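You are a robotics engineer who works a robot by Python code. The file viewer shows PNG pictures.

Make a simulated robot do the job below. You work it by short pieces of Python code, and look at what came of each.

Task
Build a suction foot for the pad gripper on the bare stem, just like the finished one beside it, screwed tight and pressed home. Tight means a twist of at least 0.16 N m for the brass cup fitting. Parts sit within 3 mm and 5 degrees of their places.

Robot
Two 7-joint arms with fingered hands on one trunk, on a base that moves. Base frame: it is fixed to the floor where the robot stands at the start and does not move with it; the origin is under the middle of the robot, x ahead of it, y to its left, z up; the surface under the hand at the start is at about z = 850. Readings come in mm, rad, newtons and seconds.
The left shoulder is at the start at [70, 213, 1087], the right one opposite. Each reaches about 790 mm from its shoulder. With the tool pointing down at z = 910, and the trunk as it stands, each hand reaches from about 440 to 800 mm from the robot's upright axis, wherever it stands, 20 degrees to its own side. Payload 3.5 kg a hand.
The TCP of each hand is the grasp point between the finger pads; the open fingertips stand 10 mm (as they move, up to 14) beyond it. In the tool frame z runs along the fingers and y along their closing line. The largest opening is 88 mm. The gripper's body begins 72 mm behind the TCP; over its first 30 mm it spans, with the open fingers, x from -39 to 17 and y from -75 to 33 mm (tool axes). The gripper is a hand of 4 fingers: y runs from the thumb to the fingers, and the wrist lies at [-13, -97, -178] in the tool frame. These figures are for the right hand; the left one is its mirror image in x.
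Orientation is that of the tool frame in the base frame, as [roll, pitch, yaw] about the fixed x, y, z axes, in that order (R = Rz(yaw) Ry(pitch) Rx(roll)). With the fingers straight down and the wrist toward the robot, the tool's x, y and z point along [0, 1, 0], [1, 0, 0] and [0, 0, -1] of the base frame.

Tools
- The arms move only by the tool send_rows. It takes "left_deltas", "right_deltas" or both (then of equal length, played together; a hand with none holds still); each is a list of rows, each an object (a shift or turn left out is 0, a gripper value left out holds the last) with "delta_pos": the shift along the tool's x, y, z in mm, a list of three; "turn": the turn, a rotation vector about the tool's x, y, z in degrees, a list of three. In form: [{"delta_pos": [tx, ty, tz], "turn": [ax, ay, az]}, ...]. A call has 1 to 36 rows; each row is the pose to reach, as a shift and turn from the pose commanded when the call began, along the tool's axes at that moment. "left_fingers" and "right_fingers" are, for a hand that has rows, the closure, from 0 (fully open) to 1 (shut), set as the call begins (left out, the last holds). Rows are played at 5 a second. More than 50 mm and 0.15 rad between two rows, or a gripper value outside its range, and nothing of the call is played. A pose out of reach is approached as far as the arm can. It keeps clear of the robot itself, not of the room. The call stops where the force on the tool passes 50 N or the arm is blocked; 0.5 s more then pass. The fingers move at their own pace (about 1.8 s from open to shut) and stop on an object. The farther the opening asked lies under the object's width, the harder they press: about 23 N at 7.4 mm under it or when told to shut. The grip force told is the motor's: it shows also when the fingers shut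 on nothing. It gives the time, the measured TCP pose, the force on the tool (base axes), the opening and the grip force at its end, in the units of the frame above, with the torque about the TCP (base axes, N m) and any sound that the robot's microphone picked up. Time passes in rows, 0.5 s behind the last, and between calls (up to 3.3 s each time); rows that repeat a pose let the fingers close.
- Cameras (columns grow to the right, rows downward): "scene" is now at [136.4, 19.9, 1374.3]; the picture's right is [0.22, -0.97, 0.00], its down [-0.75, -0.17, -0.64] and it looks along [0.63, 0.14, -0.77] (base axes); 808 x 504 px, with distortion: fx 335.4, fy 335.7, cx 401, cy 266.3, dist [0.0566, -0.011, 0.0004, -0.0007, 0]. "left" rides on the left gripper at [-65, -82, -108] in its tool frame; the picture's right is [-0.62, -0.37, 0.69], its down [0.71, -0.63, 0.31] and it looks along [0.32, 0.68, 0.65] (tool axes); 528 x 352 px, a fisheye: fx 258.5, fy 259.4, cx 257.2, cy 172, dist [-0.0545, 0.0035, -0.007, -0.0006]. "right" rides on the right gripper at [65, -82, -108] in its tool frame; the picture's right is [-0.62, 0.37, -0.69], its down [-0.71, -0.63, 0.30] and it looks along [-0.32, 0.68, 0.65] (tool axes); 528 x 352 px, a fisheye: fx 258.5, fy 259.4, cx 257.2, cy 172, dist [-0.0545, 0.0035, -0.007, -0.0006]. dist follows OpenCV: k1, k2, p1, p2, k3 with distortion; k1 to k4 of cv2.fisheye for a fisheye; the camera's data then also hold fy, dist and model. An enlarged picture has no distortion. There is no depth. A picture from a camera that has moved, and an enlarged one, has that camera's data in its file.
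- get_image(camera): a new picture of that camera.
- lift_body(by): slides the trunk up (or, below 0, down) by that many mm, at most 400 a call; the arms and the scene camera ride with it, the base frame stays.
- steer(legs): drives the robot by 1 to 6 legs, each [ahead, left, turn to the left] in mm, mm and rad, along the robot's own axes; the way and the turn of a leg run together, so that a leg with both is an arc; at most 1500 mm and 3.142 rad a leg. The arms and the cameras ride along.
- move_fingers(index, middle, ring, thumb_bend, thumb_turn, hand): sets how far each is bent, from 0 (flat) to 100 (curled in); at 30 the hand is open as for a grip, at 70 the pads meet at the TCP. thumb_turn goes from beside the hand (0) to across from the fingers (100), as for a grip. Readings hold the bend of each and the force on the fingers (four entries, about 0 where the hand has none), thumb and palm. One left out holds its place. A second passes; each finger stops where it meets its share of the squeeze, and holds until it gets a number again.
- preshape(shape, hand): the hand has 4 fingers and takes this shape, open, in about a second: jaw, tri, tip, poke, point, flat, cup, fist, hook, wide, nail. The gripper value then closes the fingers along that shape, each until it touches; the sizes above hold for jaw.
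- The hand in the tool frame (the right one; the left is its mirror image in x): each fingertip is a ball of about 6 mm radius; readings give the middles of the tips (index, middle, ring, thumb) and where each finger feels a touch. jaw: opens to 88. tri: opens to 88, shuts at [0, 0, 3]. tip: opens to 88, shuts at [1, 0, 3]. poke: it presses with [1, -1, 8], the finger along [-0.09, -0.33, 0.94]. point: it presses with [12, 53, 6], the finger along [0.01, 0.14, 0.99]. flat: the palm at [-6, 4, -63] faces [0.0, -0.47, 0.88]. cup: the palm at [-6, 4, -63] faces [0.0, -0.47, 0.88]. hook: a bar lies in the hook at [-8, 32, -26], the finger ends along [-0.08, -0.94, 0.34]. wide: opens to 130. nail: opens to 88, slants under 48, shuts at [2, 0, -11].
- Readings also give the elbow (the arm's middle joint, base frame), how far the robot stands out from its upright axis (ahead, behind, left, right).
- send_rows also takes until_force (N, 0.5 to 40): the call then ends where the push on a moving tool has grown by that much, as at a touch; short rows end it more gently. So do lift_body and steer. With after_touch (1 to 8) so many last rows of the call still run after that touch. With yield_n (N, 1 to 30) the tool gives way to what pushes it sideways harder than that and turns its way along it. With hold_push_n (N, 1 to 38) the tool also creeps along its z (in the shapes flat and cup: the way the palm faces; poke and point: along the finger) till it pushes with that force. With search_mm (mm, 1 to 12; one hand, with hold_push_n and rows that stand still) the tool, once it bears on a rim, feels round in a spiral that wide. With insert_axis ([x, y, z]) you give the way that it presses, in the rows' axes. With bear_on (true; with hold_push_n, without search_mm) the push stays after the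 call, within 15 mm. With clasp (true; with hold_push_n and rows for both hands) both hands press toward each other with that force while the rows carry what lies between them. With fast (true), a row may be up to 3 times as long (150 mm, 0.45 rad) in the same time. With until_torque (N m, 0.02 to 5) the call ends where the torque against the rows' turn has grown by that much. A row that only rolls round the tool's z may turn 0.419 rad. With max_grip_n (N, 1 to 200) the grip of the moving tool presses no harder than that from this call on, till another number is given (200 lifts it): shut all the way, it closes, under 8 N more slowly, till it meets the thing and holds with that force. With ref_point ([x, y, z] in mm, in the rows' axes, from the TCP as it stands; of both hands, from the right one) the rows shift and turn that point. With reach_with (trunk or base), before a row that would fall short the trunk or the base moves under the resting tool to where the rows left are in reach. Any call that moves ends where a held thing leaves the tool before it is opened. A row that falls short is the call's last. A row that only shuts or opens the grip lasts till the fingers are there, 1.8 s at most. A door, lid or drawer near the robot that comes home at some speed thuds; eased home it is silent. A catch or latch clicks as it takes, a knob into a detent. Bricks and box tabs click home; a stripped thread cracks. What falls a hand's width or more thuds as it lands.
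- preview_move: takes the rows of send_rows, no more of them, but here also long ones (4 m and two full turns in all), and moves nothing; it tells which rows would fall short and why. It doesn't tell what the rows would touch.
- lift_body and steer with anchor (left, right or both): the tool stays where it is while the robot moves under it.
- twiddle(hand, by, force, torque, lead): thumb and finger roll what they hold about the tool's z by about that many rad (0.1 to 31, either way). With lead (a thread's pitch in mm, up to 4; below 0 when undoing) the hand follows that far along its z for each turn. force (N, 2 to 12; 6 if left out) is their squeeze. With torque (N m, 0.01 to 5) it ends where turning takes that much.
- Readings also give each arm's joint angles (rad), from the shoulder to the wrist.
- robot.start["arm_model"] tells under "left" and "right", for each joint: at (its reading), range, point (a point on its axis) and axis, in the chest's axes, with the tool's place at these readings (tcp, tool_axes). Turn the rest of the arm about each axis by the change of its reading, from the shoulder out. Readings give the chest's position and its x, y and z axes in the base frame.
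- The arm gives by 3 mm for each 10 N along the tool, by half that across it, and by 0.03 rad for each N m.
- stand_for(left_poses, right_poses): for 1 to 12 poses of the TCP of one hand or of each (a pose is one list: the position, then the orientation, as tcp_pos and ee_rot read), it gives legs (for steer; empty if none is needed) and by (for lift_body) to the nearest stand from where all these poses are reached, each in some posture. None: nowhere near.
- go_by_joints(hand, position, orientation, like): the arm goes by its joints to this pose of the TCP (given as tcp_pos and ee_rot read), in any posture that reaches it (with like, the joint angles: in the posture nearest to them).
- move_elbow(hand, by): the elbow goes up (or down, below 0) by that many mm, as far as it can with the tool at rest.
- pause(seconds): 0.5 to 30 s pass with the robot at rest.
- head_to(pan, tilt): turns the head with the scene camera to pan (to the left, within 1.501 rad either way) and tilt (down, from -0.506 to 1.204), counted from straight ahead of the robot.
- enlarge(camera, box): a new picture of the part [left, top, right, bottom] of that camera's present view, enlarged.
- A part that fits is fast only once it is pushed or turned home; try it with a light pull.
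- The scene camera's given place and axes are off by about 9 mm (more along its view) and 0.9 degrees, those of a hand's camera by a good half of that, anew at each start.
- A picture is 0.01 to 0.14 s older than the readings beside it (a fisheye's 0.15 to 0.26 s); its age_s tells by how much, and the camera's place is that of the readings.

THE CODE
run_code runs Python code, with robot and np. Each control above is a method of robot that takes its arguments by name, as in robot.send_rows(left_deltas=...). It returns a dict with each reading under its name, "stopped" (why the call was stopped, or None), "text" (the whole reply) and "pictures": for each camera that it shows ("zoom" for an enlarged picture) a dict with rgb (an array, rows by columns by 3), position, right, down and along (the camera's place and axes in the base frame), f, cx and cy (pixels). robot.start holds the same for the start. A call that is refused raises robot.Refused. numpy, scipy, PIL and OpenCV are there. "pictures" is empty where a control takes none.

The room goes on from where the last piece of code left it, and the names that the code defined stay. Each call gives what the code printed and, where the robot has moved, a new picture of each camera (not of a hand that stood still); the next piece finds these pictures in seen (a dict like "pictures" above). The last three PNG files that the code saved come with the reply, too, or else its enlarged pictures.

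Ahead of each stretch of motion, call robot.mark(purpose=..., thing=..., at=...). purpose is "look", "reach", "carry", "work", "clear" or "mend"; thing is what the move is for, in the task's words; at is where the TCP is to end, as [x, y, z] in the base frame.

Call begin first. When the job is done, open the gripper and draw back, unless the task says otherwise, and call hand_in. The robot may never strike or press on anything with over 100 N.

Request:
begin()

```text
The code runs in /workdir/runs/start0.
t: 0.0
left_tcp_pos: [415.4, 377.7, 1164.6]
left_ee_rot: [-3.139, -0.001, 1.571]
left_contact_force: [-0.6, 0.4, -0.1]
left_torque: [-0.01, -0.02, -0.02]
left_gripper_width: 87.7
left_grasp_force: 0.0
left_shape: jaw
left_bend: [30.0, 30.0, 30.0, 30.0, 97.0]
left_finger forces: [0.0, 0.1, 0.0, 0.0, 0.0, 0.0]
left_fingertips: [[-5.4, 48.4, 2.1], [9.4, 50.1, 3.0], [23.2, 50.4, -0.7], [0.4, -50.2, 0.6]]
left_joint angles: [2.946, -0.157, -1.072, 1.791, -1.052, -0.623, -0.045]
left_elbow: [144.2, 192.0, 1373.1]
right_tcp_pos: [475.0, -58.3, 1131.7]
right_ee_rot: [-3.138, 0.001, 1.571]
right_contact_force: [-0.4, -0.6, 0.5]
right_torque: [0.0, 0.0, 0.01]
right_gripper_width: 87.8
right_grasp_force: 0.1
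right_shape: jaw
right_bend: [30.0, 30.0, 30.0, 30.0, 97.0]
right_finger forces: [0.0, 0.0, 0.0, 0.0, 0.0, 0.1]
right_fingertips: [[4.8, 48.5, 1.8], [-9.3, 49.7, 2.7], [-22.3, 50.1, -0.2], [-0.3, -50.5, 0.8]]
right_joint angles: [2.747, 0.244, 1.054, 1.742, 1.114, -0.443, -0.105]
right_elbow: [192.1, -258.1, 1348.9]
trunk travel left (down, up): [-650.0, 190.0]
robot x, y, heading: [-3.0, -2.1, 0.001]
stands out: [539.0, 265.0, 428.0, 325.0]
chest position: [3.1, 0.4, 1086.6]
chest axes: [[1.0, 0.0, -0.0022], [0.0, 1.0, -0.0006], [0.0022, 0.0006, 1.0]]
head pan, tilt: [0.225, 0.869]
at 0 s; pictures: scene, right, left
```

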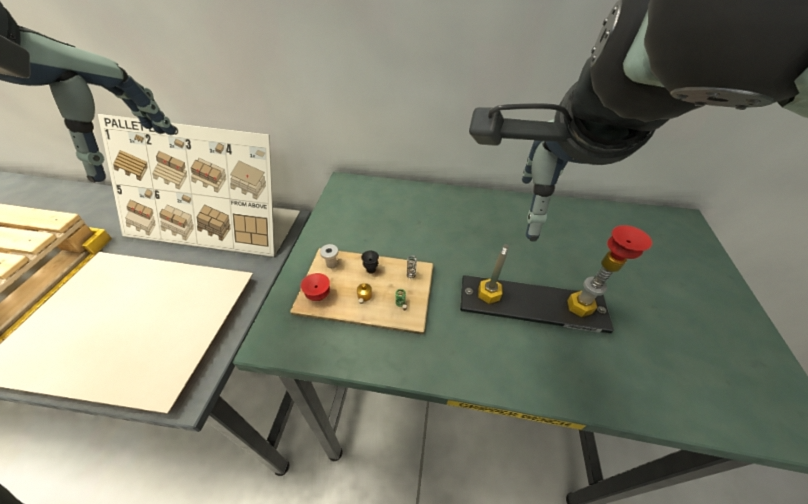

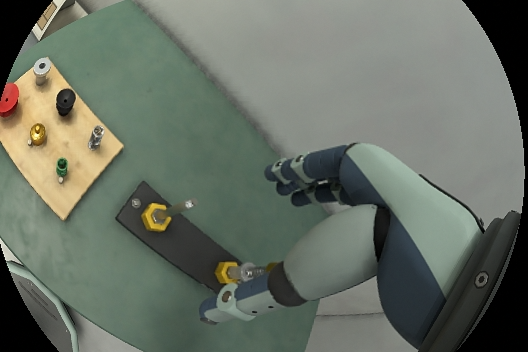

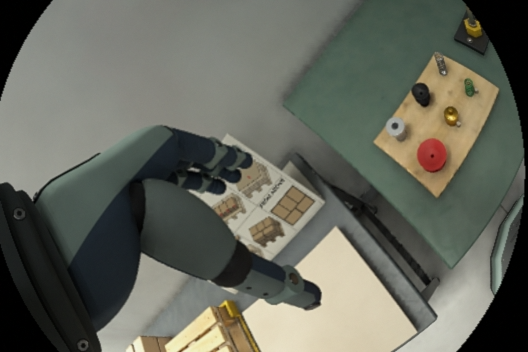

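```python
from PIL import Image
import cv2, json
print(robot.start.keys())
Z={}
def zoom(cam,box,name):
    r=robot.enlarge(camera=cam,box=box)
    p=r['pictures']['zoom']; Z[name]=p
    Image.fromarray(p['rgb']).save(name+'.png')
    print(name,p['rgb'].shape,{k:v for k,v in p.items() if k!='rgb'})
    return p
zoom('scene',[285,230,445,340],'z_board')
zoom('scene',[550,215,670,340],'z_model')
zoom('scene',[440,230,550,330],'z_stem')
for c,p in robot.start['pictures'].items(): print(c,{k:v for k,v in p.items() if k!='rgb'})
```

```text
dict_keys(['stopped', 'text', 't', 'left_tcp_pos', 'left_ee_rot', 'left_contact_force', 'left_torque', 'left_gripper_width', 'left_grasp_force', 'left_shape', 'left_bend', 'left_finger forces', 'left_fingertips', 'left_joint angles', 'left_elbow', 'right_tcp_pos', 'right_ee_rot', 'right_contact_force', 'right_torque', 'right_gripper_width', 'right_grasp_force', 'right_shape', 'right_bend', 'right_finger forces', 'right_fingertips', 'right_joint angles', 'right_elbow', 'trunk travel left (down, up)', 'robot x, y, heading', 'stands out', 'chest position', 'chest axes', 'head pan, tilt', 'pictures', 'arm_model'])
z_board (507, 808, 3) {'position': array([ 136.4,   19.9, 1374.3]), 'right': array([ 2.229e-01, -9.748e-01,  1.000e-04]), 'down': array([-0.7457, -0.1706, -0.644 ]), 'along': array([ 0.6279,  0.1435, -0.765 ]), 'f': 1550.6, 'cx': 568.4, 'cy': 167.3, 'age_s': 0.085}
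z_model (507, 808, 3) {'position': array([ 136.4,   19.9, 1374.3]), 'right': array([ 2.229e-01, -9.748e-01,  1.000e-04]), 'down': array([-0.7457, -0.1706, -0.644 ]), 'along': array([ 0.6279,  0.1435, -0.765 ]), 'f': 1376.7, 'cx': -434.6, 'cy': 208.0, 'age_s': 0.085}
z_stem (507, 808, 3) {'position': array([ 136.4,   19.9, 1374.3]), 'right': array([ 2.229e-01, -9.748e-01,  1.000e-04]), 'down': array([-0.7457, -0.1706, -0.644 ]), 'along': array([ 0.6279,  0.1435, -0.765 ]), 'f': 1704.8, 'cx': -70.0, 'cy': 183.9, 'age_s': 0.085}
scene {'position': array([ 136.4,   19.9, 1374.3]), 'right': array([ 2.229e-01, -9.748e-01,  1.000e-04]), 'down': array([-0.7457, -0.1706, -0.644 ]), 'along': array([ 0.6279,  0.1435, -0.765 ]), 'f': 335.4, 'cx': 401.0, 'cy': 266.3, 'fy': 335.7, 'dist': array([ 0.0566, -0.011 ,  0.0004, -0.0007,  0.    ]), 'model': 'radial', 'age_s': 0.085}
right {'position': array([ 394.9,    6.6, 1238.9]), 'right': array([ 0.3687, -0.6195,  0.693 ]), 'down': array([-0.6308, -0.7144, -0.303 ]), 'along': array([ 0.6827, -0.3255, -0.6541]), 'f': 258.5, 'cx': 257.2, 'cy': 172.0, 'fy': 259.4, 'dist': array([-0.0545,  0.0035, -0.007 , -0.0006]), 'model': 'fisheye', 'age_s': 0.185}
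left {'position': array([ 333.5,  311.8, 1272.7]), 'right': array([-0.3687, -0.6204, -0.6922]), 'down': array([-0.6309,  0.7139, -0.3037]), 'along': array([ 0.6827,  0.3247, -0.6546]), 'f': 258.5, 'cx': 257.2, 'cy': 172.0, 'fy': 259.4, 'dist': array([-0.0545,  0.0035, -0.007 , -0.0006]), 'model': 'fisheye', 'age_s': 0.212}
at 0 s; pictures: z_board.png, z_model.png, z_stem.png
```

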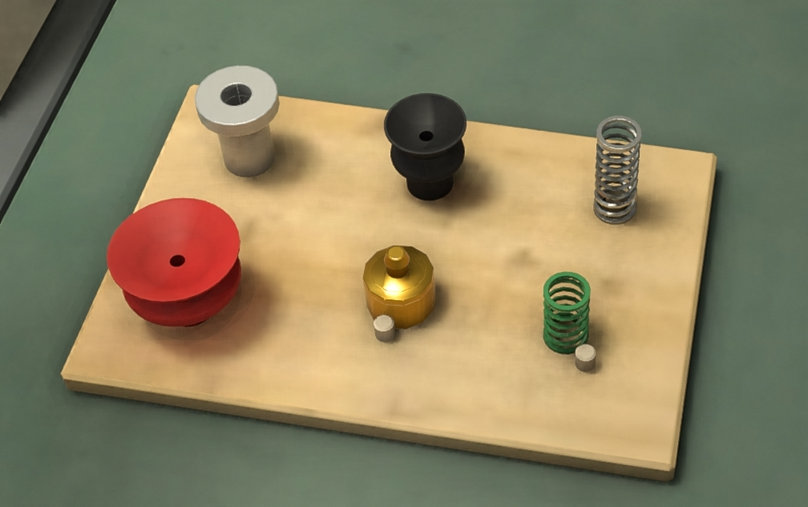

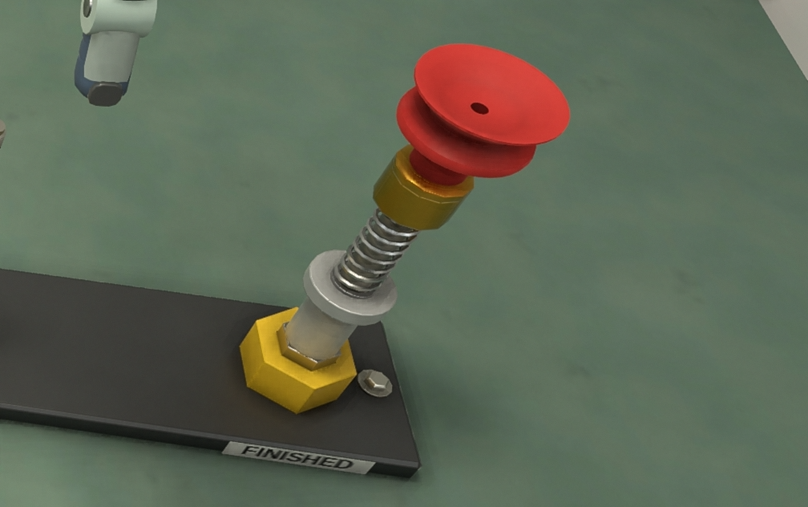

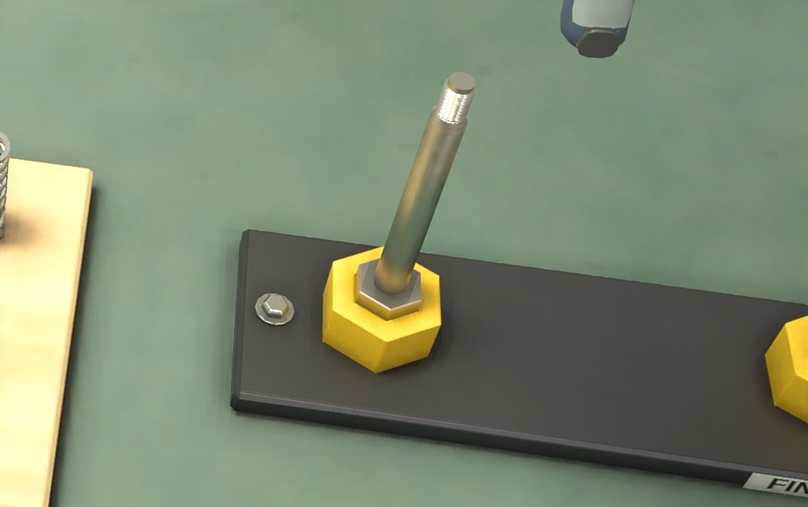

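```python
zoom('scene',[295,240,385,312],'z_b1')
zoom('scene',[345,245,435,317],'z_b2')
zoom('scene',[560,220,660,325],'z_m2')
```

```text
z_b1 (507, 808, 3) {'position': array([ 136.4,   19.9, 1374.3]), 'right': array([ 2.229e-01, -9.748e-01,  1.000e-04]), 'down': array([-0.7457, -0.1706, -0.644 ]), 'along': array([ 0.6279,  0.1435, -0.765 ]), 'f': 2363.0, 'cx': 831.1, 'cy': 185.1, 'age_s': 0.085}
z_b2 (507, 808, 3) {'position': array([ 136.4,   19.9, 1374.3]), 'right': array([ 2.229e-01, -9.748e-01,  1.000e-04]), 'down': array([-0.7457, -0.1706, -0.644 ]), 'along': array([ 0.6279,  0.1435, -0.765 ]), 'f': 2365.7, 'cx': 481.0, 'cy': 150.1, 'age_s': 0.085}
z_m2 (507, 808, 3) {'position': array([ 136.4,   19.9, 1374.3]), 'right': array([ 2.229e-01, -9.748e-01,  1.000e-04]), 'down': array([-0.7457, -0.1706, -0.644 ]), 'along': array([ 0.6279,  0.1435, -0.765 ]), 'f': 1640.1, 'cx': -596.5, 'cy': 223.4, 'age_s': 0.085}
at 0 s; pictures: z_b1.png, z_b2.png, z_m2.png
```

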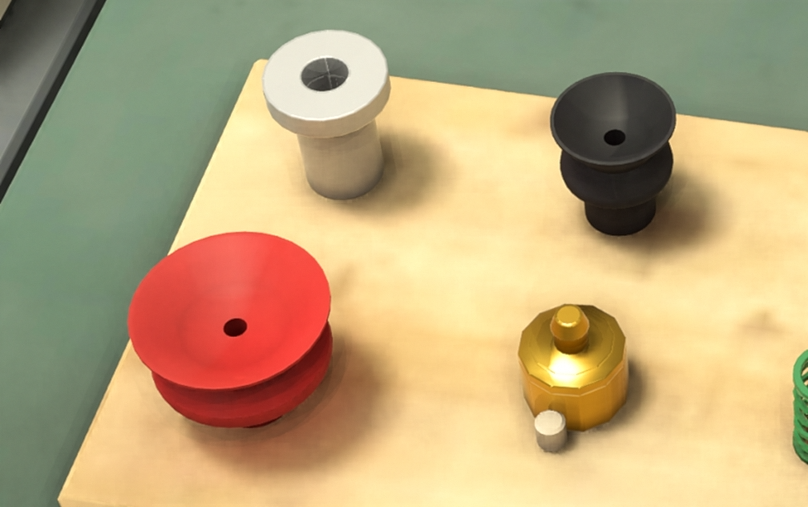

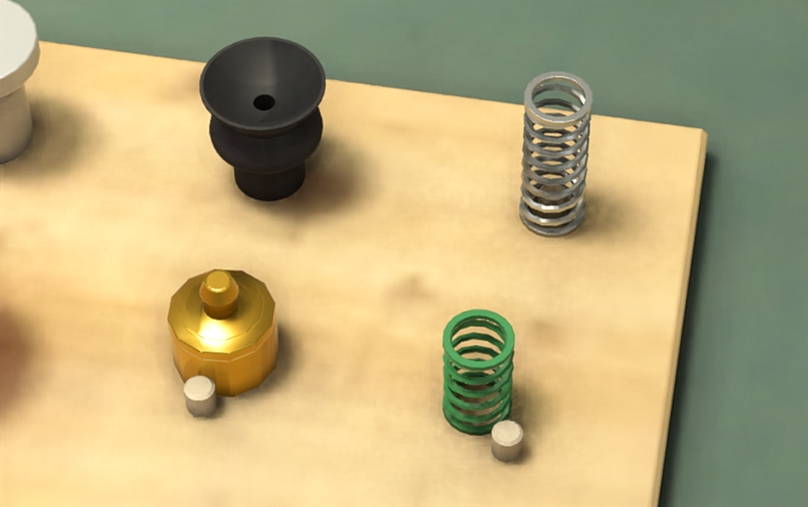

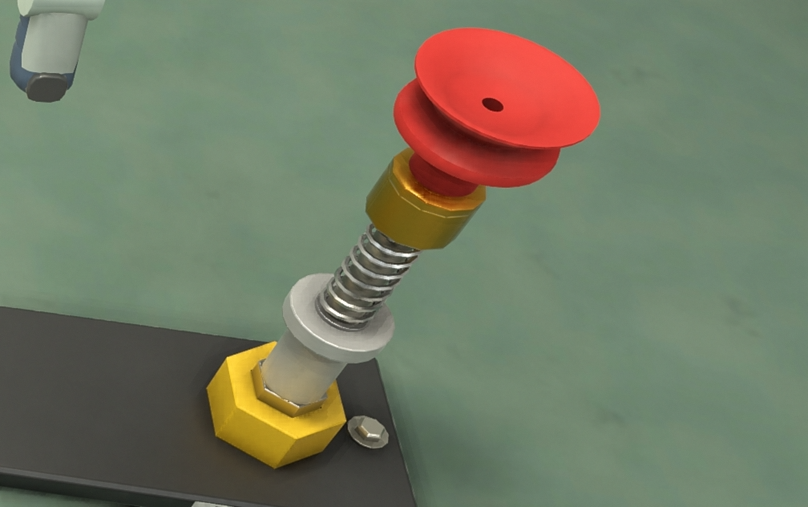

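```python
zoom('right',[0,45,135,225],'zr_board')
zoom('right',[110,170,290,310],'zr_stem')
zoom('left',[370,40,510,200],'zl_board')
```

```text
zr_board (528, 528, 3) {'position': array([ 394.9,    6.6, 1238.9]), 'right': array([ 0.3687, -0.6195,  0.693 ]), 'down': array([-0.6308, -0.7144, -0.303 ]), 'along': array([ 0.6827, -0.3255, -0.6541]), 'f': 208.1, 'cx': 446.2, 'cy': 446.2, 'age_s': 0.185}
zr_stem (528, 528, 3) {'position': array([ 394.9,    6.6, 1238.9]), 'right': array([ 0.3687, -0.6195,  0.693 ]), 'down': array([-0.6308, -0.7144, -0.303 ]), 'along': array([ 0.6827, -0.3255, -0.6541]), 'f': 580.3, 'cx': 444.2, 'cy': 58.8, 'age_s': 0.185}
zl_board (528, 528, 3) {'position': array([ 333.5,  311.8, 1272.7]), 'right': array([-0.3687, -0.6204, -0.6922]), 'down': array([-0.6309,  0.7139, -0.3037]), 'along': array([ 0.6827,  0.3247, -0.6546]), 'f': 225.9, 'cx': 43.5, 'cy': 484.2, 'age_s': 0.212}
at 0 s; pictures: zr_board.png, zr_stem.png, zl_board.png
```

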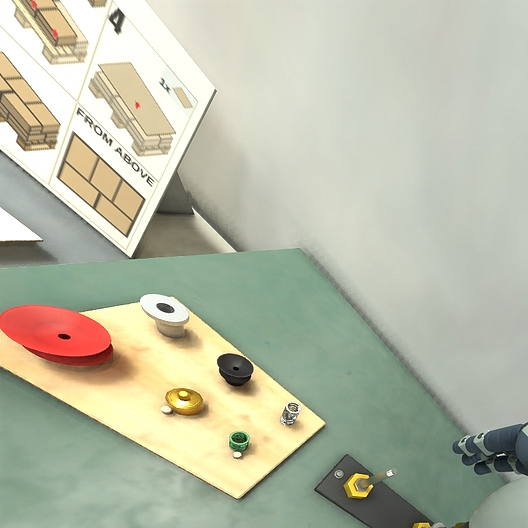

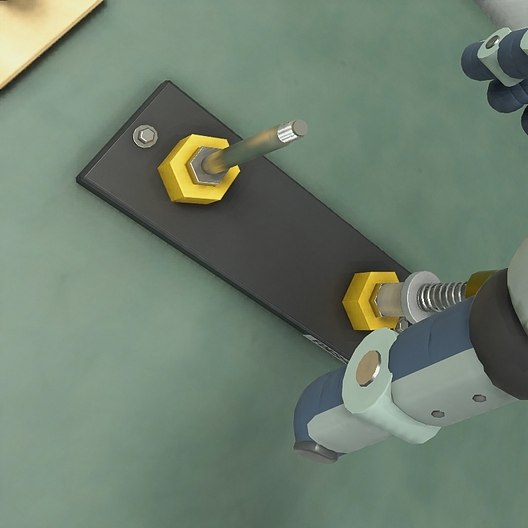

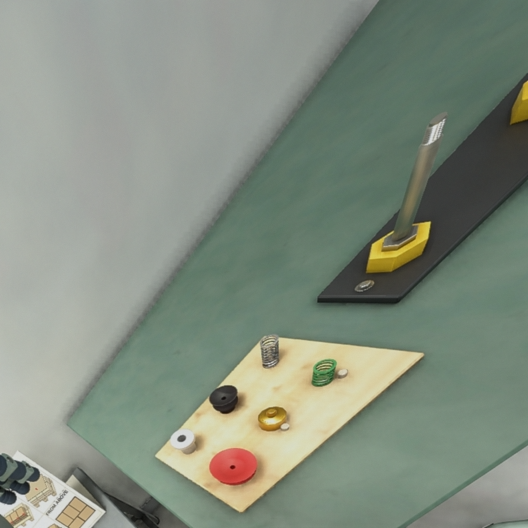

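```python
zoom('right',[25,85,115,190],'zr_b1')
zoom('right',[125,185,205,245],'zr_s1')
zoom('left',[380,45,490,180],'zl_b1')
```

```text
zr_b1 (528, 528, 3) {'position': array([ 394.9,    6.6, 1238.9]), 'right': array([ 0.3687, -0.6195,  0.693 ]), 'down': array([-0.6308, -0.7144, -0.303 ]), 'along': array([ 0.6827, -0.3255, -0.6541]), 'f': 583.8, 'cx': 894.6, 'cy': 399.5, 'age_s': 0.185}
zr_s1 (528, 528, 3) {'position': array([ 394.9,    6.6, 1238.9]), 'right': array([ 0.3687, -0.6195,  0.693 ]), 'down': array([-0.6308, -0.7144, -0.303 ]), 'along': array([ 0.6827, -0.3255, -0.6541]), 'f': 1359.8, 'cx': 806.9, 'cy': 7.2, 'age_s': 0.185}
zl_b1 (528, 528, 3) {'position': array([ 333.5,  311.8, 1272.7]), 'right': array([-0.3687, -0.6204, -0.6922]), 'down': array([-0.6309,  0.7139, -0.3037]), 'along': array([ 0.6827,  0.3247, -0.6546]), 'f': 423.5, 'cx': -221.3, 'cy': 457.4, 'age_s': 0.212}
at 0 s; pictures: zr_b1.png, zr_s1.png, zl_b1.png
```

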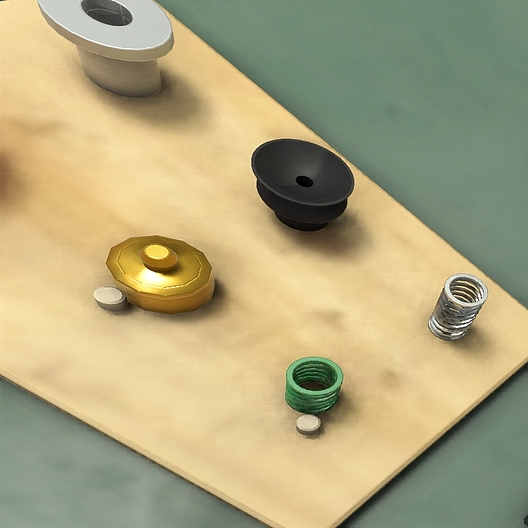

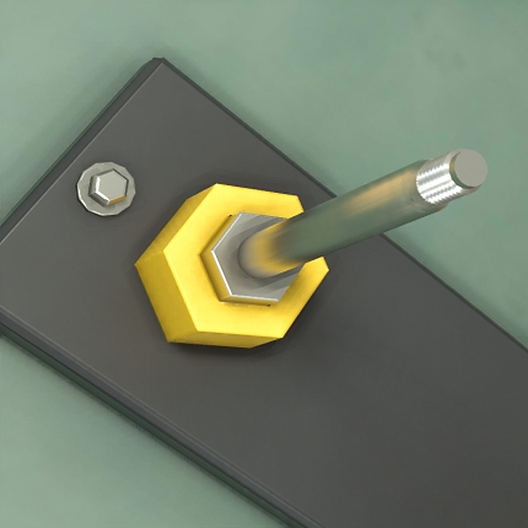

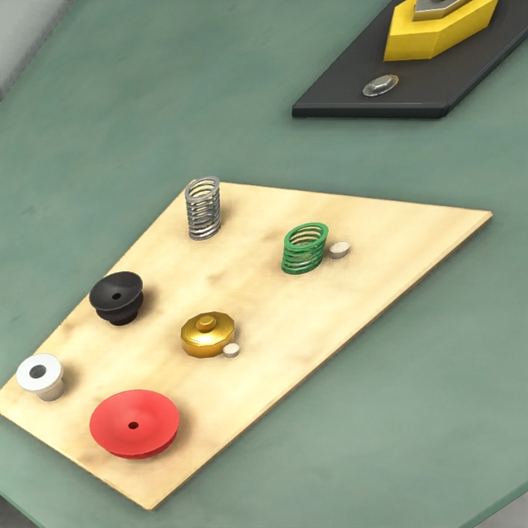

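```python
from scipy.spatial.transform import Rotation as Rot
from scipy.optimize import least_squares
np.set_printoptions(precision=2,suppress=True,linewidth=160)
def axes(p):
    M=np.array([p['right'],p['down'],p['along']],float).T
    U,_,Vt=np.linalg.svd(M); return U@Vt
def camray(p,u,v):
    if 'model' in p and p.get('dist') is not None:
        K=np.array([[p['f'],0,p['cx']],[0,p['fy'],p['cy']],[0,0,1.]])
        pt=np.array([[[u,v]]],float)
        if p['model']=='fisheye': x=cv2.fisheye.undistortPoints(pt,K,np.array(p['dist'],float))[0,0]
        else: x=cv2.undistortPoints(pt,K,np.array(p['dist'],float))[0,0]
        d=np.array([x[0],x[1],1.])
    else: d=np.array([(u-p['cx'])/p['f'],(v-p['cy'])/p['f'],1.])
    return d/np.linalg.norm(d)
def ray(p,u,v): return np.array(p['position'],float),axes(p)@camray(p,u,v)
def tri(rs):
    A=np.zeros((3,3));b=np.zeros(3)
    for o,d in rs:
        M=np.eye(3)-np.outer(d,d);A+=M;b+=M@o
    X=np.linalg.solve(A,b)
    return X,[round(float(np.linalg.norm(np.cross(X-o,d))),1) for o,d in rs]
def onz(p,u,v,z):
    o,d=ray(p,u,v);return o+d*(z-o[2])/d[2]
obs={
'bush':[('z_b1',325.5,74),('zr_b1',106,11.5),('zl_b1',38,371.5)],
'blackhole':[('z_b1',615,137),('zr_b1',304,181),('zl_b1',116,296.5)],
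'spring':[('z_b2',558.5,96.5),('zr_b1',466,290),('zl_b1',203,187)],
'redhole':[('z_b1',235,327),('zr_board',64.5,336.5),('zl_b1',133.5,425.5)],
'barb':[('z_b2',218,281),('zr_b1',156.5,252),('zl_b1',206,320)],
'green':[('z_b2',479,336),('zr_b1',314.5,374.5),('zl_b1',306,236)],
'peg1':[('z_b2',199,389),('zr_b1',108.5,295.5),('zl_b1',231.5,349)],
'peg2':[('z_b2',507,433),('zr_b1',308,422.5),('zl_b1',340,248)],
'stemtop':[('z_stem',461,82.5),('zr_s1',470.5,167.5),('zl_board',438,118)],
'screw':[('z_stem',274.5,303),('zr_s1',111,184),('zl_b1',381,83)],
'cornerFR':[('z_board',672,470),('zr_board',239,497),('zl_b1',491,212)],
'cornerBR':[('z_board',715,154),('zr_board',325,423),('zl_b1',191,181)],
'plateFL':[('z_stem',233,399),('zr_stem',77,176),('zl_b1',444,108)],
'plateBL':[('z_stem',245,231),('zr_s1',160,58),('zl_b1',294,108)],
}
for k,o in obs.items():
    X,e=tri([ray(Z[n],u,v) for n,u,v in o]);X2,e2=tri([ray(Z[n],u,v) for n,u,v in o[1:]])
    print(k,X,e,' hands only',X2,e2)
```

```text
bush [537.01 244.43 907.25] [9.6, 3.1, 7.0]  hands only [539.64 240.54 910.63] [1.9, 1.9]
blackhole [542.61 165.32 897.12] [10.4, 3.4, 7.4]  hands only [545.38 161.83 901.33] [1.9, 1.9]
spring [546.63  85.7  916.39] [10.8, 3.7, 7.6]  hands only [549.46  82.76 920.99] [1.9, 1.9]
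redhole [458.4  239.64 896.3 ] [10.1, 3.3, 7.3]  hands only [461.51 235.1  899.95] [1.5, 1.5]
barb [480.46 158.58 898.5 ] [10.7, 3.5, 7.6]  hands only [483.58 154.66 902.85] [1.7, 1.7]
green [480.03  91.16 897.35] [10.8, 3.8, 7.4]  hands only [483.04  88.   902.56] [1.3, 1.3]
peg1 [463.07 160.08 874.67] [10.9, 3.7, 7.7]  hands only [466.34 156.06 879.5 ] [1.4, 1.4]
peg2 [468.36  80.67 875.18] [11.4, 4.0, 7.8]  hands only [471.61  77.48 881.03] [1.2, 1.2]
stemtop [537.01 -63.11 996.94] [11.4, 3.3, 8.3]  hands only [ 539.22  -63.6  1003.15] [2.4, 2.4]
screw [534.22 -26.45 873.57] [12.3, 4.5, 8.0]  hands only [536.89 -27.86 880.88] [1.2, 1.2]
cornerFR [433.04  39.2  865.4 ] [12.9, 4.8, 8.6]  hands only [436.98  36.8  873.79] [0.5, 0.5]
cornerBR [588.17  50.58 866.52] [11.5, 3.2, 8.7]  hands only [590.75  48.3  872.3 ] [2.8, 2.8]
plateFL [494.88 -16.82 866.55] [13.2, 4.1, 9.3]  hands only [497.77 -17.6  876.06] [1.6, 1.6]
plateBL [571.08 -12.53 867.04] [12.3, 4.7, 7.8]  hands only [573.8  -14.35 873.55] [1.2, 1.2]
at 0 s; pictures: none, as the robot has not moved
```

```python
am=robot.start['arm_model']
for h in am:
    print(h)
    print(am[h] if not isinstance(am[h],dict) else '\n'.join(f'{k}: {v}' for k,v in am[h].items()))
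last=dict(robot.start)
def Rof(e): return Rot.from_euler('xyz',e).as_matrix()
R0=np.array([[0,1,0],[1,0,0],[0,0,-1.]]).T
def Ryaw(deg): return Rot.from_euler('z',deg,degrees=True).as_matrix()@R0
def rowto(p0,Ra,p,Rb):
    return {'delta_pos':[float(x) for x in Ra.T@(np.array(p,float)-p0)],'turn':[float(x) for x in Rot.from_matrix(Ra.T@Rb).as_rotvec(degrees=True)]}
for h,yaws in (('right',(0,25,45)),('left',(0,-25,-45))):
    p0=np.array(last[h+'_tcp_pos']);Ra=Rof(last[h+'_ee_rot'])
    for y in yaws:
        pts=[(540,241,1000),(540,241,905),(461,235,905),(484,155,890),(549,83,910),(539,-63,1070),(539,-63,945)]
        r=robot.preview_move(**{h+'_deltas':[rowto(p0,Ra,p,Ryaw(y)) for p in pts]})
        print(h,y,r['text'][:600])
```

```text
left
at: [2.94646, -0.15708, -1.07181, 1.79036, -1.05226, -0.62378, -0.04468]
range: [[-1.15192, 2.96706], [-0.40143, 2.56563], [-2.56563, 2.56563], [0.03491, 2.51327], [-1.46608, 1.46608], [-2.00713, 2.00713], [-3.00197, 3.00197]]
point: [[67.6, 144.7, 0.4], [67.6, 212.2, 0.4], [84.3, 198.3, 86.2], [137.8, 191.0, 287.7], [244.4, 387.1, 278.0], [313.5, 389.0, 256.8], [346.8, 389.0, 213.0]]
axis: [[0.0, -1.0, -0.0006], [-0.9814, -0.0001, 0.1917], [-0.1894, 0.157, -0.9693], [-0.8474, 0.4726, 0.2421], [0.2928, 0.0355, 0.9555], [0.0353, -0.999, 0.0263], [-0.6045, -0.0004, 0.7966]]
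slides: [False, False, False, False, False, False, False]
tcp: [411.0, 376.5, 79.3]
tool_axes: [[0.0002, 1.0, 0.0006], [1.0, -0.0002, 0.0034], [0.0034, 0.0006, -1.0]]
right
at: [2.74767, 0.24487, 1.05435, 1.74236, 1.11387, -0.44296, -0.10524]
range: [[-1.15192, 2.96706], [-0.40143, 2.56563], [-2.56563, 2.56563], [0.03491, 2.51327], [-1.46608, 1.46608], [-2.00713, 2.00713], [-3.00197, 3.00197]]
point: [[67.6, -146.1, 0.2], [67.6, -213.5, 0.2], [100.3, -235.0, 79.6], [192.3, -260.8, 265.0], [308.8, -70.2, 258.1], [372.8, -73.4, 224.7], [406.1, -73.4, 180.9]]
axis: [[0.0, -1.0, -0.0006], [0.9243, 0.0002, -0.3817], [0.3703, -0.2429, 0.8966], [-0.7581, 0.4788, 0.4428], [-0.4565, 0.0953, -0.8846], [-0.0835, -0.9944, -0.064], [0.6046, 0.0005, -0.7965]]
slides: [False, False, False, False, False, False, False]
tcp: [470.3, -60.7, 47.2]
tool_axes: [[-0.0001, 1.0, 0.0005], [1.0, 0.0001, 0.0035], [0.0035, 0.0005, -1.0]]
right 0 right hand would fall short: row 1, 2, 3, 4 (row 1: the arm would meet the robot's body; short by 143.0 mm and 0.0 rad; another posture of the arm reaches the last pose; with reach_with the robot looks for a place from which the rows are in reach)
right fingertips at the last pose, as now bent (base frame): [[588.0, -60.0, 944.0], [589.0, -74.0, 943.0], [589.0, -88.0, 946.0], [489.0, -65.0, 945.0]]
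right 25 right hand would fall short: row 1, 2, 3 (row 1: the arm would meet the robot's body; short by 93.0 mm and 0.122 rad; another posture of the arm reaches the last pose; with reach_with the robot looks for a place from which the rows are in reach)
right fingertips at the last pose, as now bent (base frame): [[581.0, -39.0, 944.0], [588.0, -52.0, 943.0], [594.0, -64.0, 946.0], [494.0, -86.0, 945.0]]
right 45 right hand would fall short: row 1, 2 (row 1: the arm would meet the robot's body; short by 50.0 mm and 0.105 rad; another posture of the arm reaches the last pose; with reach_with the robot looks for a place from which the rows are in reach)
right fingertips at the last pose, as now bent (base frame): [[570.0, -26.0, 944.0], [581.0, -36.0, 943.0], [591.0, -45.0, 946.0], [504.0, -100.0, 945.0]]
left 0 left hand would fall short: row 6, 7 (row 6: the arm would meet the other arm; short by 132.0 mm and 0.0 rad; the last pose is in reach with the trunk moved by 100.0 mm; with reach_with the robot looks for a place from which the rows are in reach)
left fingertips at the last pose, as now bent (base frame): [[588.0, -69.0, 944.0], [589.0, -55.0, 943.0], [589.0, -41.0, 946.0], [489.0, -64.0, 944.0]]
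left -25 left hand would fall short: row 6, 7 (row 6: the arm would meet the robot's body; short by 53.0 mm and 0.0 rad; another posture of the arm reaches the last pose; with reach_with the robot looks for a place from which the rows are in reach)
left fingertips at the last pose, as now bent (base frame): [[581.0, -89.0, 944.0], [588.0, -77.0, 943.0], [594.0, -64.0, 946.0], [494.0, -43.0, 944.0]]
left -45 every row is in reach
left fingertips at the last pose, as now bent (base frame): [[570.0, -102.0, 944.0], [581.0, -93.0, 943.0], [591.0, -83.0, 946.0], [504.0, -28.0, 944.0]]
at 0 s; pictures: scene
```

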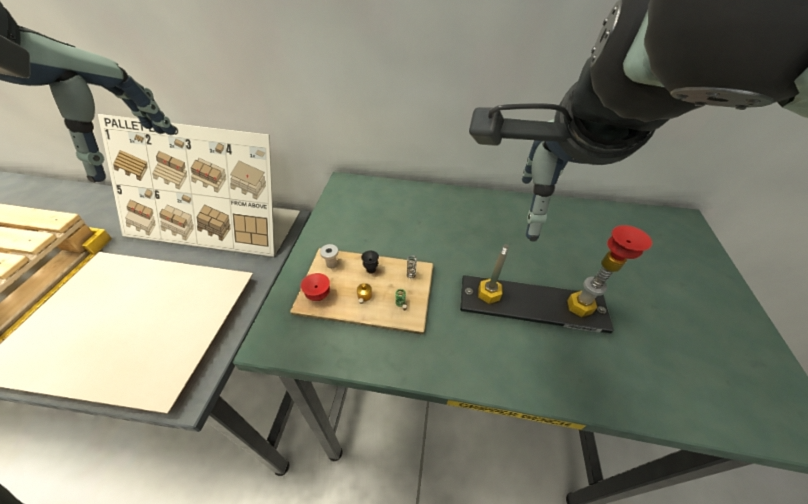

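```python
S0=robot.start['pictures']
print('card TR',tri([ray(S0['scene'],270,134),ray(S0['left'],224,135)]))
print('card BR',tri([ray(S0['scene'],275,255),ray(S0['left'],326,203)]))
# scene-only sizes, assuming table 850 -> plate/board top about 860
def along_vert(p,u,v,xy):
    o,d=ray(p,u,v); t=np.dot(np.array(xy[:2])-o[:2],d[:2])/np.dot(d[:2],d[:2]); X=o+t*d
    return X, np.linalg.norm(X[:2]-np.array(xy[:2]))
b=onz(Z['z_stem'],393,283,885);print('stem base',b, 'top',along_vert(Z['z_stem'],461,82.5,b))
m=onz(Z['z_m2'],291,380,885);print('model base',m,'cup rim',along_vert(Z['z_m2'],507,87,m))
def minjerk(s): return 10*s**3-15*s**4+6*s**5
def cur(h): return np.array(last[h+'_tcp_pos'],float),Rof(last[h+'_ee_rot'])
CMD={h:cur(h) for h in ('left','right')}
CMD={h:(CMD[h][0],R0.copy()) for h in CMD}
def ease(s): return 0.5-0.5*np.cos(np.pi*s)
def path_rows(h,way,n,Rend=None,prof=ease):
    # way: Bezier control points after the present one; orientation slerped
    p0,Ra=CMD[h]; Rend=Ra if Rend is None else Rend
    P=[p0]+[np.array(w,float) for w in way]
    def bez(t):
        Q=list(P)
        while len(Q)>1: Q=[(1-t)*a+t*b for a,b in zip(Q,Q[1:])]
        return Q[0]
    T=np.linspace(0,1,400);B=np.array([bez(t) for t in T]);L=np.r_[0,np.cumsum(np.linalg.norm(np.diff(B,axis=0),axis=1))]
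    rv=Rot.from_matrix(Ra.T@Rend).as_rotvec();rows=[]
    for i in range(1,n+1):
        s=prof(i/n); p=bez(np.interp(s*L[-1],L,T)) if L[-1]>1e-6 else P[-1]
        rows.append(rowto(p0,Ra,p,Ra@Rot.from_rotvec(rv*s).as_matrix()))
    return rows
Lr=path_rows('left',[(500,260,1120),(538,241,985)],13,Ryaw(-45))
Rr=path_rows('right',[(515,-295,1135)],13,Ryaw(35))
r=robot.preview_move(left_deltas=Lr,right_deltas=Rr);print(r['text'])
```

```text
card TR (array([803.33, 485.95, 968.15]), [6.0, 6.0])
card BR (array([635.74, 462.06, 731.43]), [6.0, 6.0])
stem base [529.75 -60.09 885.  ] top (array([529.84, -59.67, 988.82]), np.float64(0.4281452247258754))
model base [ 537.4  -217.11  885.  ] cup rim (array([ 537.02, -217.75, 1034.98]), np.float64(0.745866700491362))
every row is in reach
left fingertips at the last pose, as now bent (base frame): [[569.0, 202.0, 983.0], [579.0, 211.0, 982.0], [589.0, 221.0, 985.0], [502.0, 276.0, 984.0]]
right fingertips at the last pose, as now bent (base frame): [[551.0, -265.0, 1134.0], [560.0, -275.0, 1133.0], [568.0, -287.0, 1136.0], [473.0, -325.0, 1135.0]]
at 0 s; pictures: scene
```

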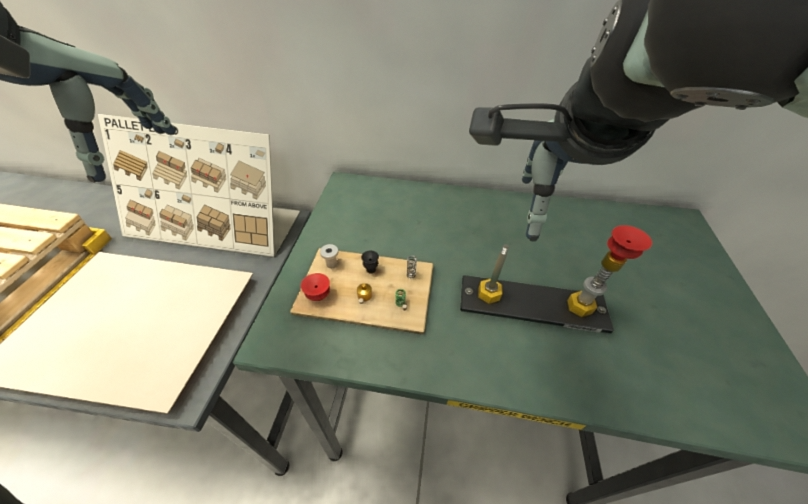

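```python
from PIL import ImageDraw
DELTA={c:np.zeros(6) for c in ('scene','left','right')}   # mount errors: rotvec, shift (camera axes)
def truepose(cam,pos,Rg,D=None):
    d=(D or DELTA)[cam]; return np.array(pos,float)+Rg@d[3:],Rg@Rot.from_rotvec(d[:3]).as_matrix()
def topix(p,xc):
    xc=np.atleast_2d(xc).astype(float)
    if p.get('model')=='fisheye':
        r=np.hypot(xc[:,0],xc[:,1]);th=np.arctan2(r,xc[:,2]);k=p['dist']
        td=th*(1+k[0]*th**2+k[1]*th**4+k[2]*th**6+k[3]*th**8)
        return np.c_[p['cx']+p['f']*td*xc[:,0]/r,p['cy']+p['fy']*td*xc[:,1]/r]
    if p.get('model')=='radial':
        K=np.array([[p['f'],0,p['cx']],[0,p['fy'],p['cy']],[0,0,1.]])
        return cv2.projectPoints(xc,np.zeros(3),np.zeros(3),K,np.array(p['dist'],float))[0][:,0]
    return np.c_[p['cx']+p['f']*xc[:,0]/xc[:,2],p['cy']+p['f']*xc[:,1]/xc[:,2]]
V={}; FULL={}
def refresh(cams=('scene','left','right')):
    for c in cams: FULL[c]=robot.get_image(camera=c)['pictures'][c]
def look(cam,X,half,name,N=400):
    p=FULL[cam];Rg=axes(p);o,Rt=truepose(cam,p['position'],Rg)
    a=Rt.T@(np.array(X,float)-o);dist=np.linalg.norm(a);a/=dist
    dn=Rt.T@np.array([0,0,-1.]);dn-=a*(dn@a);dn/=np.linalg.norm(dn);rt=np.cross(dn,a)
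    Rv=np.c_[rt,dn,a];f=N/2*dist/half;c=(N-1)/2
    cs=np.array([[sx*N/2/f,sy*N/2/f,1] for sx in(-1,1) for sy in(-1,1)])@Rv.T
    uv=topix(p,cs);H,W=p['rgb'].shape[:2]
    box=[int(max(0,np.floor(uv[:,0].min()))),int(max(0,np.floor(uv[:,1].min()))),int(min(W,np.ceil(uv[:,0].max()))),int(min(H,np.ceil(uv[:,1].max())))]
    z=robot.enlarge(camera=cam,box=box)['pictures']['zoom']
    Kz=np.array([[z['f'],0,z['cx']],[0,z['f'],z['cy']],[0,0,1]]);Kv=np.array([[f,0,c],[0,f,c],[0,0,1]])
    img=cv2.warpPerspective(z['rgb'],Kz@Rv@np.linalg.inv(Kv),(N,N),flags=cv2.INTER_CUBIC|cv2.WARP_INVERSE_MAP)
    V[name]=dict(cam=cam,pos=np.array(z['position'],float),Rg=axes(z),Rv=Rv,f=f,c=c,img=img,N=N,mmpx=dist/f)
    return name
def vproj(name,X):
    v=V[name];o,Rt=truepose(v['cam'],v['pos'],v['Rg']);x=(np.atleast_2d(X)-o)@Rt@v['Rv']
    return v['c']+v['f']*x[:,:2]/x[:,2:]
def vcam(name,u,w):
    v=V[name];d=v['Rv']@np.array([(u-v['c'])/v['f'],(w-v['c'])/v['f'],1]);return d/np.linalg.norm(d)
def vray(name,u,w):
    v=V[name];o,Rt=truepose(v['cam'],v['pos'],v['Rg']);return o,Rt@vcam(name,u,w)
def circ(C,r,n=72): 
    t=np.linspace(0,2*np.pi,n,endpoint=False);return np.array(C,float)+r*np.c_[np.cos(t),np.sin(t),0*t]
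def sheet(names,fn,cols=3,circles=(),pts=()):
    N=V[names[0]]['N'];rows=(len(names)+cols-1)//cols
    im=Image.new('RGB',(N*min(cols,len(names)),N*rows))
    for i,n in enumerate(names):
        t=Image.fromarray(V[n]['img']);d=ImageDraw.Draw(t)
        for k in range(0,N,50): d.line([k,0,k,6],fill='yellow');d.line([0,k,6,k],fill='yellow')
        d.text((10,8),n+' %.3f'%V[n]['mmpx'],fill='cyan')
        for C,r in circles:
            for u,w in vproj(n,circ(C,r)): d.point([u,w],fill='magenta');d.point([u+1,w],fill='magenta')
        for X in pts:
            u,w=vproj(n,X)[0];d.line([u-5,w,u+5,w],fill='cyan');d.line([u,w-5,u,w+5],fill='cyan')
        im.paste(t,(N*(i%cols),N*(i//cols)))
    im.save(fn+'.png')
refresh()
P={'bush':(540,241,910),'redhole':(461,235,900),'barb':(484,155,902),'spring':(549,83,921),'screw':(537,-28,881),'stemtop':(539,-63,1003)}
for c in ('left','right','scene'):
    ns=[]
    for k,X in P.items():
        X=np.array(X,float)
        if c=='scene': X=X+np.array([-8,6,-12])
        try: ns.append(look(c,X,35,f'{c[0]}0_{k}'))
        except Exception as e: print(c,k,e)
    sheet(ns,'cal_'+c)
```

```text
at 0 s; pictures: cal_left.png, cal_right.png, cal_scene.png
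```

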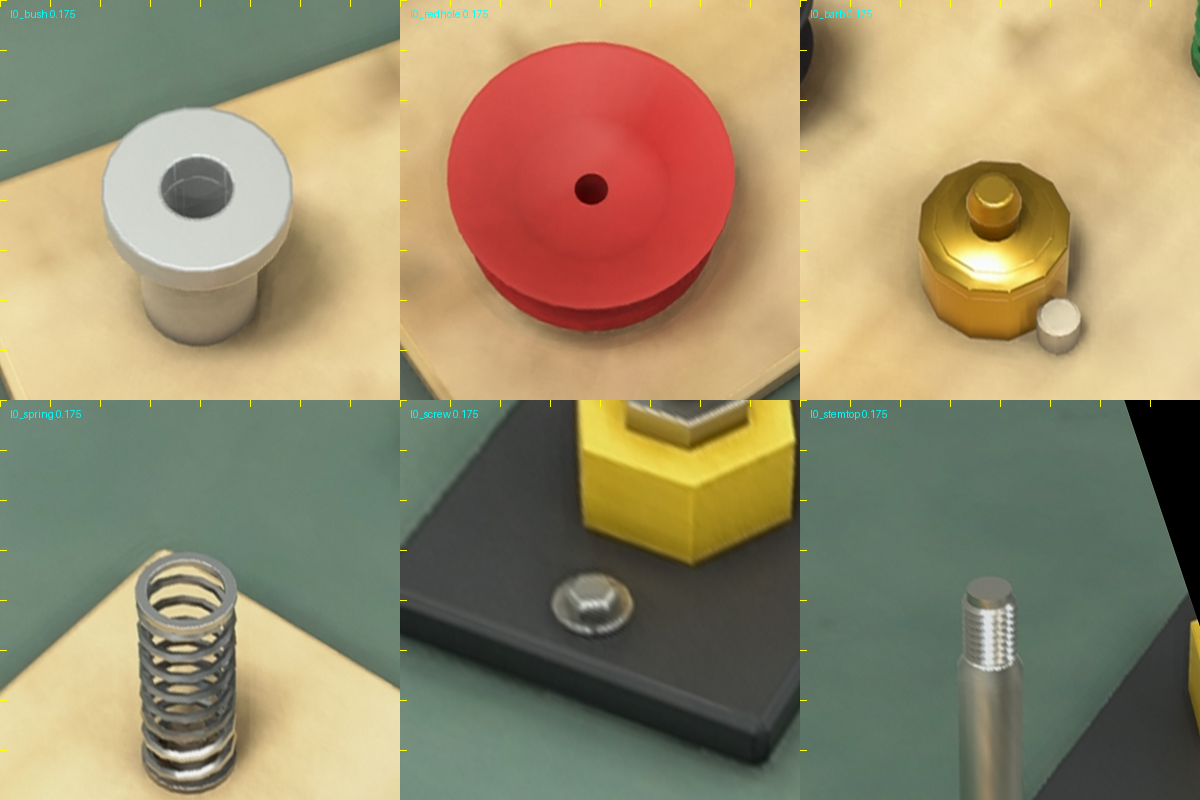

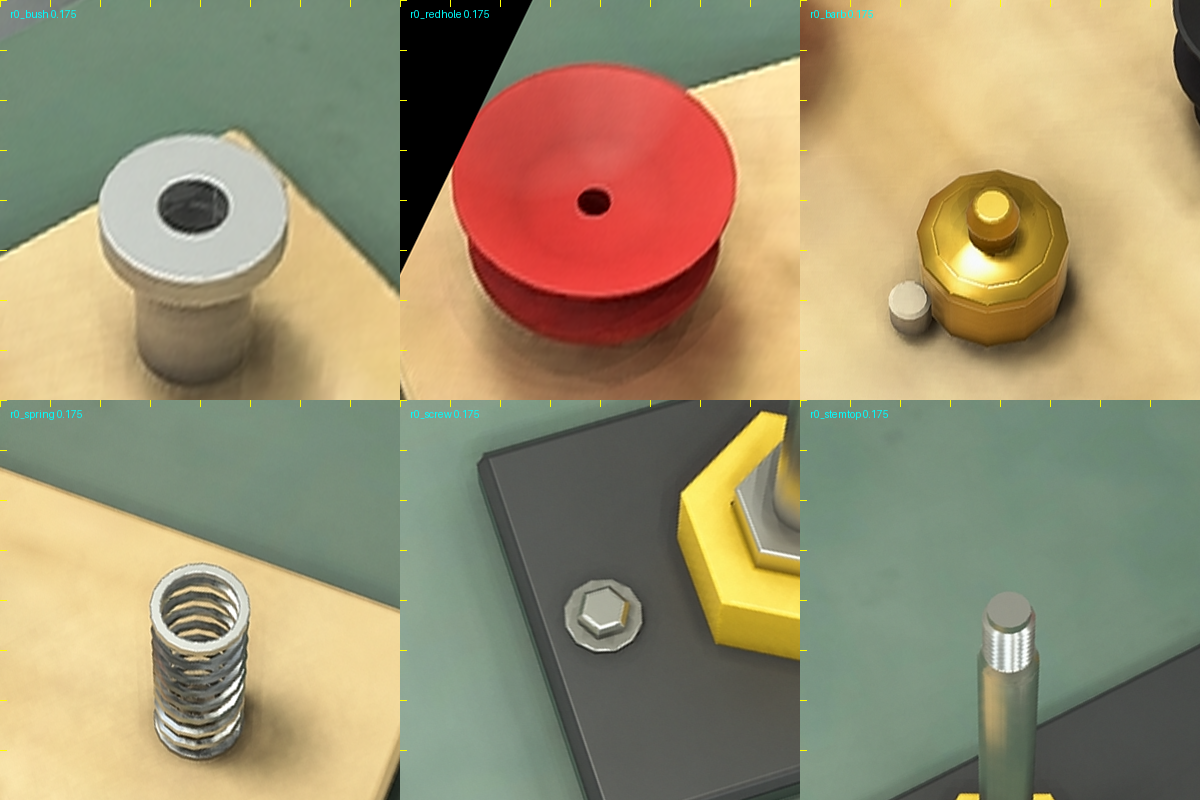

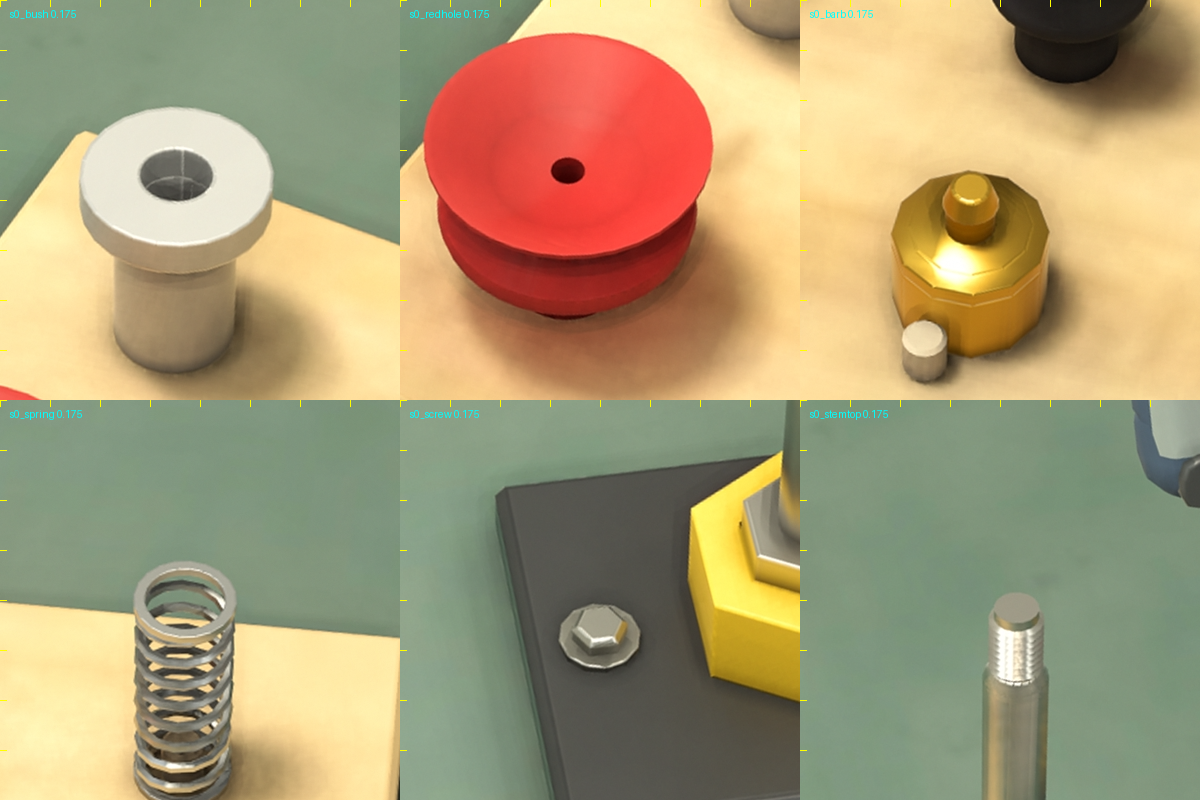

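```python
OBS=[]
def ob(view,feat,u,w): OBS.append((view,feat,u%V[view]['N'],w%V[view]['N']))
for a in [('l0_bush','bush',197,187),('l0_redhole','redhole',591.3,188.7),('l0_barb','barb',993.5,189.5),('l0_barb','peg1',1059,317),('l0_spring','spring',186.3,590.5),('l0_screw','screw',593,587.5),('l0_stemtop','stemtop',989.5,590),
 ('r0_bush','bush',193.7,205),('r0_redhole','redhole',594,201.5),('r0_barb','barb',992,206),('r0_barb','peg1',908.5,299.5),('r0_spring','spring',200,607),('r0_screw','screw',603,607),('r0_stemtop','stemtop',1009,610.5),
 ('s0_bush','bush',176.5,174.5),('s0_redhole','redhole',568,170.3),('s0_barb','barb',969.5,186),('s0_barb','peg1',924.5,337),('s0_spring','spring',185,600),('s0_screw','screw',600,622),('s0_stemtop','stemtop',1015.5,609.5)]: ob(*a)
def upd(r,show=True):
    global last
    last={**last,**r}
    if show:
        ks=[k for k in r if any(s in k for s in('tcp_pos','ee_rot','contact_force','torque','width','grasp_force','fingertips','finger forces','bend','sound'))]
        print('t',r.get('t'),'stopped:',r.get('stopped'))
        for k in ks:
            if k.startswith('left') or show=='both' or 'sound' in k: print(' ',k,r[k])
    return r
def send(Lr=None,Rr=None,show=True,**kw):
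    a={}
    if Lr is not None:a['left_deltas']=Lr
    if Rr is not None:a['right_deltas']=Rr
    r=robot.send_rows(**a,**kw);upd(r,show)
    for h,rows in(('left',Lr),('right',Rr)):
        if rows is None: continue
        p0,Ra=CMD[h];w=rows[-1]
        CMD[h]=(p0+Ra@np.array(w.get('delta_pos',[0,0,0])),Ra@Rot.from_rotvec(w.get('turn',[0,0,0]),degrees=True).as_matrix())
    return r
robot.mark(purpose='reach',thing='grey guide bush',at=[540,241,908])
r=robot.preshape(shape='tip',hand='left');upd(r)
r=send(Lr,Rr,show='both',left_fingers=0.35)
print(r['text'])
```

```text
t 0.9 stopped: None
  left_tcp_pos [415.1, 377.5, 1164.9]
  left_ee_rot [-3.139, 0.001, 1.571]
  left_contact_force [-0.5, -0.8, 0.3]
  left_torque [-0.02, 0.0, 0.04]
  left_gripper_width 88.0
  left_grasp_force 0.0
  left_bend [31.0, 90.0, 92.0, 33.0, 97.0]
  left_finger forces [0.1, 0.0, 0.0, 0.0, 0.0, 0.0]
  left_fingertips [[-0.9, 48.9, 2.6], [7.9, -3.1, -36.9], [21.8, -6.8, -42.0], [0.4, -50.2, 0.6]]
t 4.5 stopped: None
  left_tcp_pos [539.1, 241.1, 983.4]
  left_ee_rot [-3.14, 0.0, 0.784]
  left_contact_force [0.4, 0.0, -0.1]
  left_torque [0.03, -0.01, -0.02]
  left_gripper_width 55.9
  left_grasp_force 0.1
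  left_bend [44.0, 93.0, 95.0, 45.0, 99.0]
  left_finger forces [0.0, 0.0, 0.0, 0.1, 0.1, 0.0]
  left_fingertips [[-1.2, 34.6, 2.2], [6.9, -3.1, -40.3], [21.2, -5.6, -46.6], [-0.2, -34.5, 3.1]]
  right_tcp_pos [514.9, -295.9, 1134.5]
  right_ee_rot [-3.139, -0.001, 2.18]
  right_contact_force [0.7, 0.3, -0.9]
  right_torque [-0.01, 0.0, -0.02]
  right_gripper_width 87.8
  right_grasp_force 0.1
  right_bend [30.0, 30.0, 30.0, 30.0, 97.0]
  right_finger forces [0.0, 0.0, 0.0, 0.1, 0.0, 0.0]
  right_fingertips [[4.8, 48.5, 1.8], [-9.3, 49.7, 2.7], [-22.3, 50.1, -0.2], [-0.3, -50.5, 0.8]]
t: 4.5
left_tcp_pos: [539.1, 241.1, 983.4]
left_ee_rot: [-3.14, 0.0, 0.784]
left_contact_force: [0.4, 0.0, -0.1]
left_torque: [0.03, -0.01, -0.02]
left_gripper_width: 55.9
left_grasp_force: 0.1
left_shape: tip
left_bend: [44.0, 93.0, 95.0, 45.0, 99.0]
left_finger forces: [0.0, 0.0, 0.0, 0.1, 0.1, 0.0]
left_fingertips: [[-1.2, 34.6, 2.2], [6.9, -3.1, -40.3], [21.2, -5.6, -46.6], [-0.2, -34.5, 3.1]]
left_joint angles: [2.426, -0.077, -0.707, 1.604, -1.185, -0.279, -0.476]
left_elbow: [282.4, 209.4, 1294.9]
right_tcp_pos: [514.9, -295.9, 1134.5]
right_ee_rot: [-3.139, -0.001, 2.18]
right_contact_force: [0.7, 0.3, -0.9]
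right_torque: [-0.01, 0.0, -0.02]
right_gripper_width: 87.8
right_grasp_force: 0.1
right_shape: jaw
right_bend: [30.0, 30.0, 30.0, 30.0, 97.0]
right_finger forces: [0.0, 0.0, 0.0, 0.1, 0.0, 0.0]
right_fingertips: [[4.8, 48.5, 1.8], [-9.3, 49.7, 2.7], [-22.3, 50.1, -0.2], [-0.3, -50.5, 0.8]]
right_joint angles: [2.786, 0.766, 0.651, 1.475, 0.922, -0.771, -1.332]
right_elbow: [170.3, -404.9, 1288.9]
left joints allow a turn about the tool's z of: [0.873, -0.524]
right joints allow a turn about the tool's z of: [2.269, -1.396]
trunk travel left (down, up): [-650.0, 190.0]
robot x, y, heading: [-3.0, -2.1, 0.001]
stands out: [586.0, 265.0, 400.0, 481.0]
chest position: [3.0, -0.7, 1087.0]
chest axes: [[1.0, 0.0, -0.0031], [0.0, 1.0, 0.0006], [0.0031, -0.0006, 1.0]]
head pan, tilt: [0.225, 0.869]
at 5 s; pictures: scene, right, left
```

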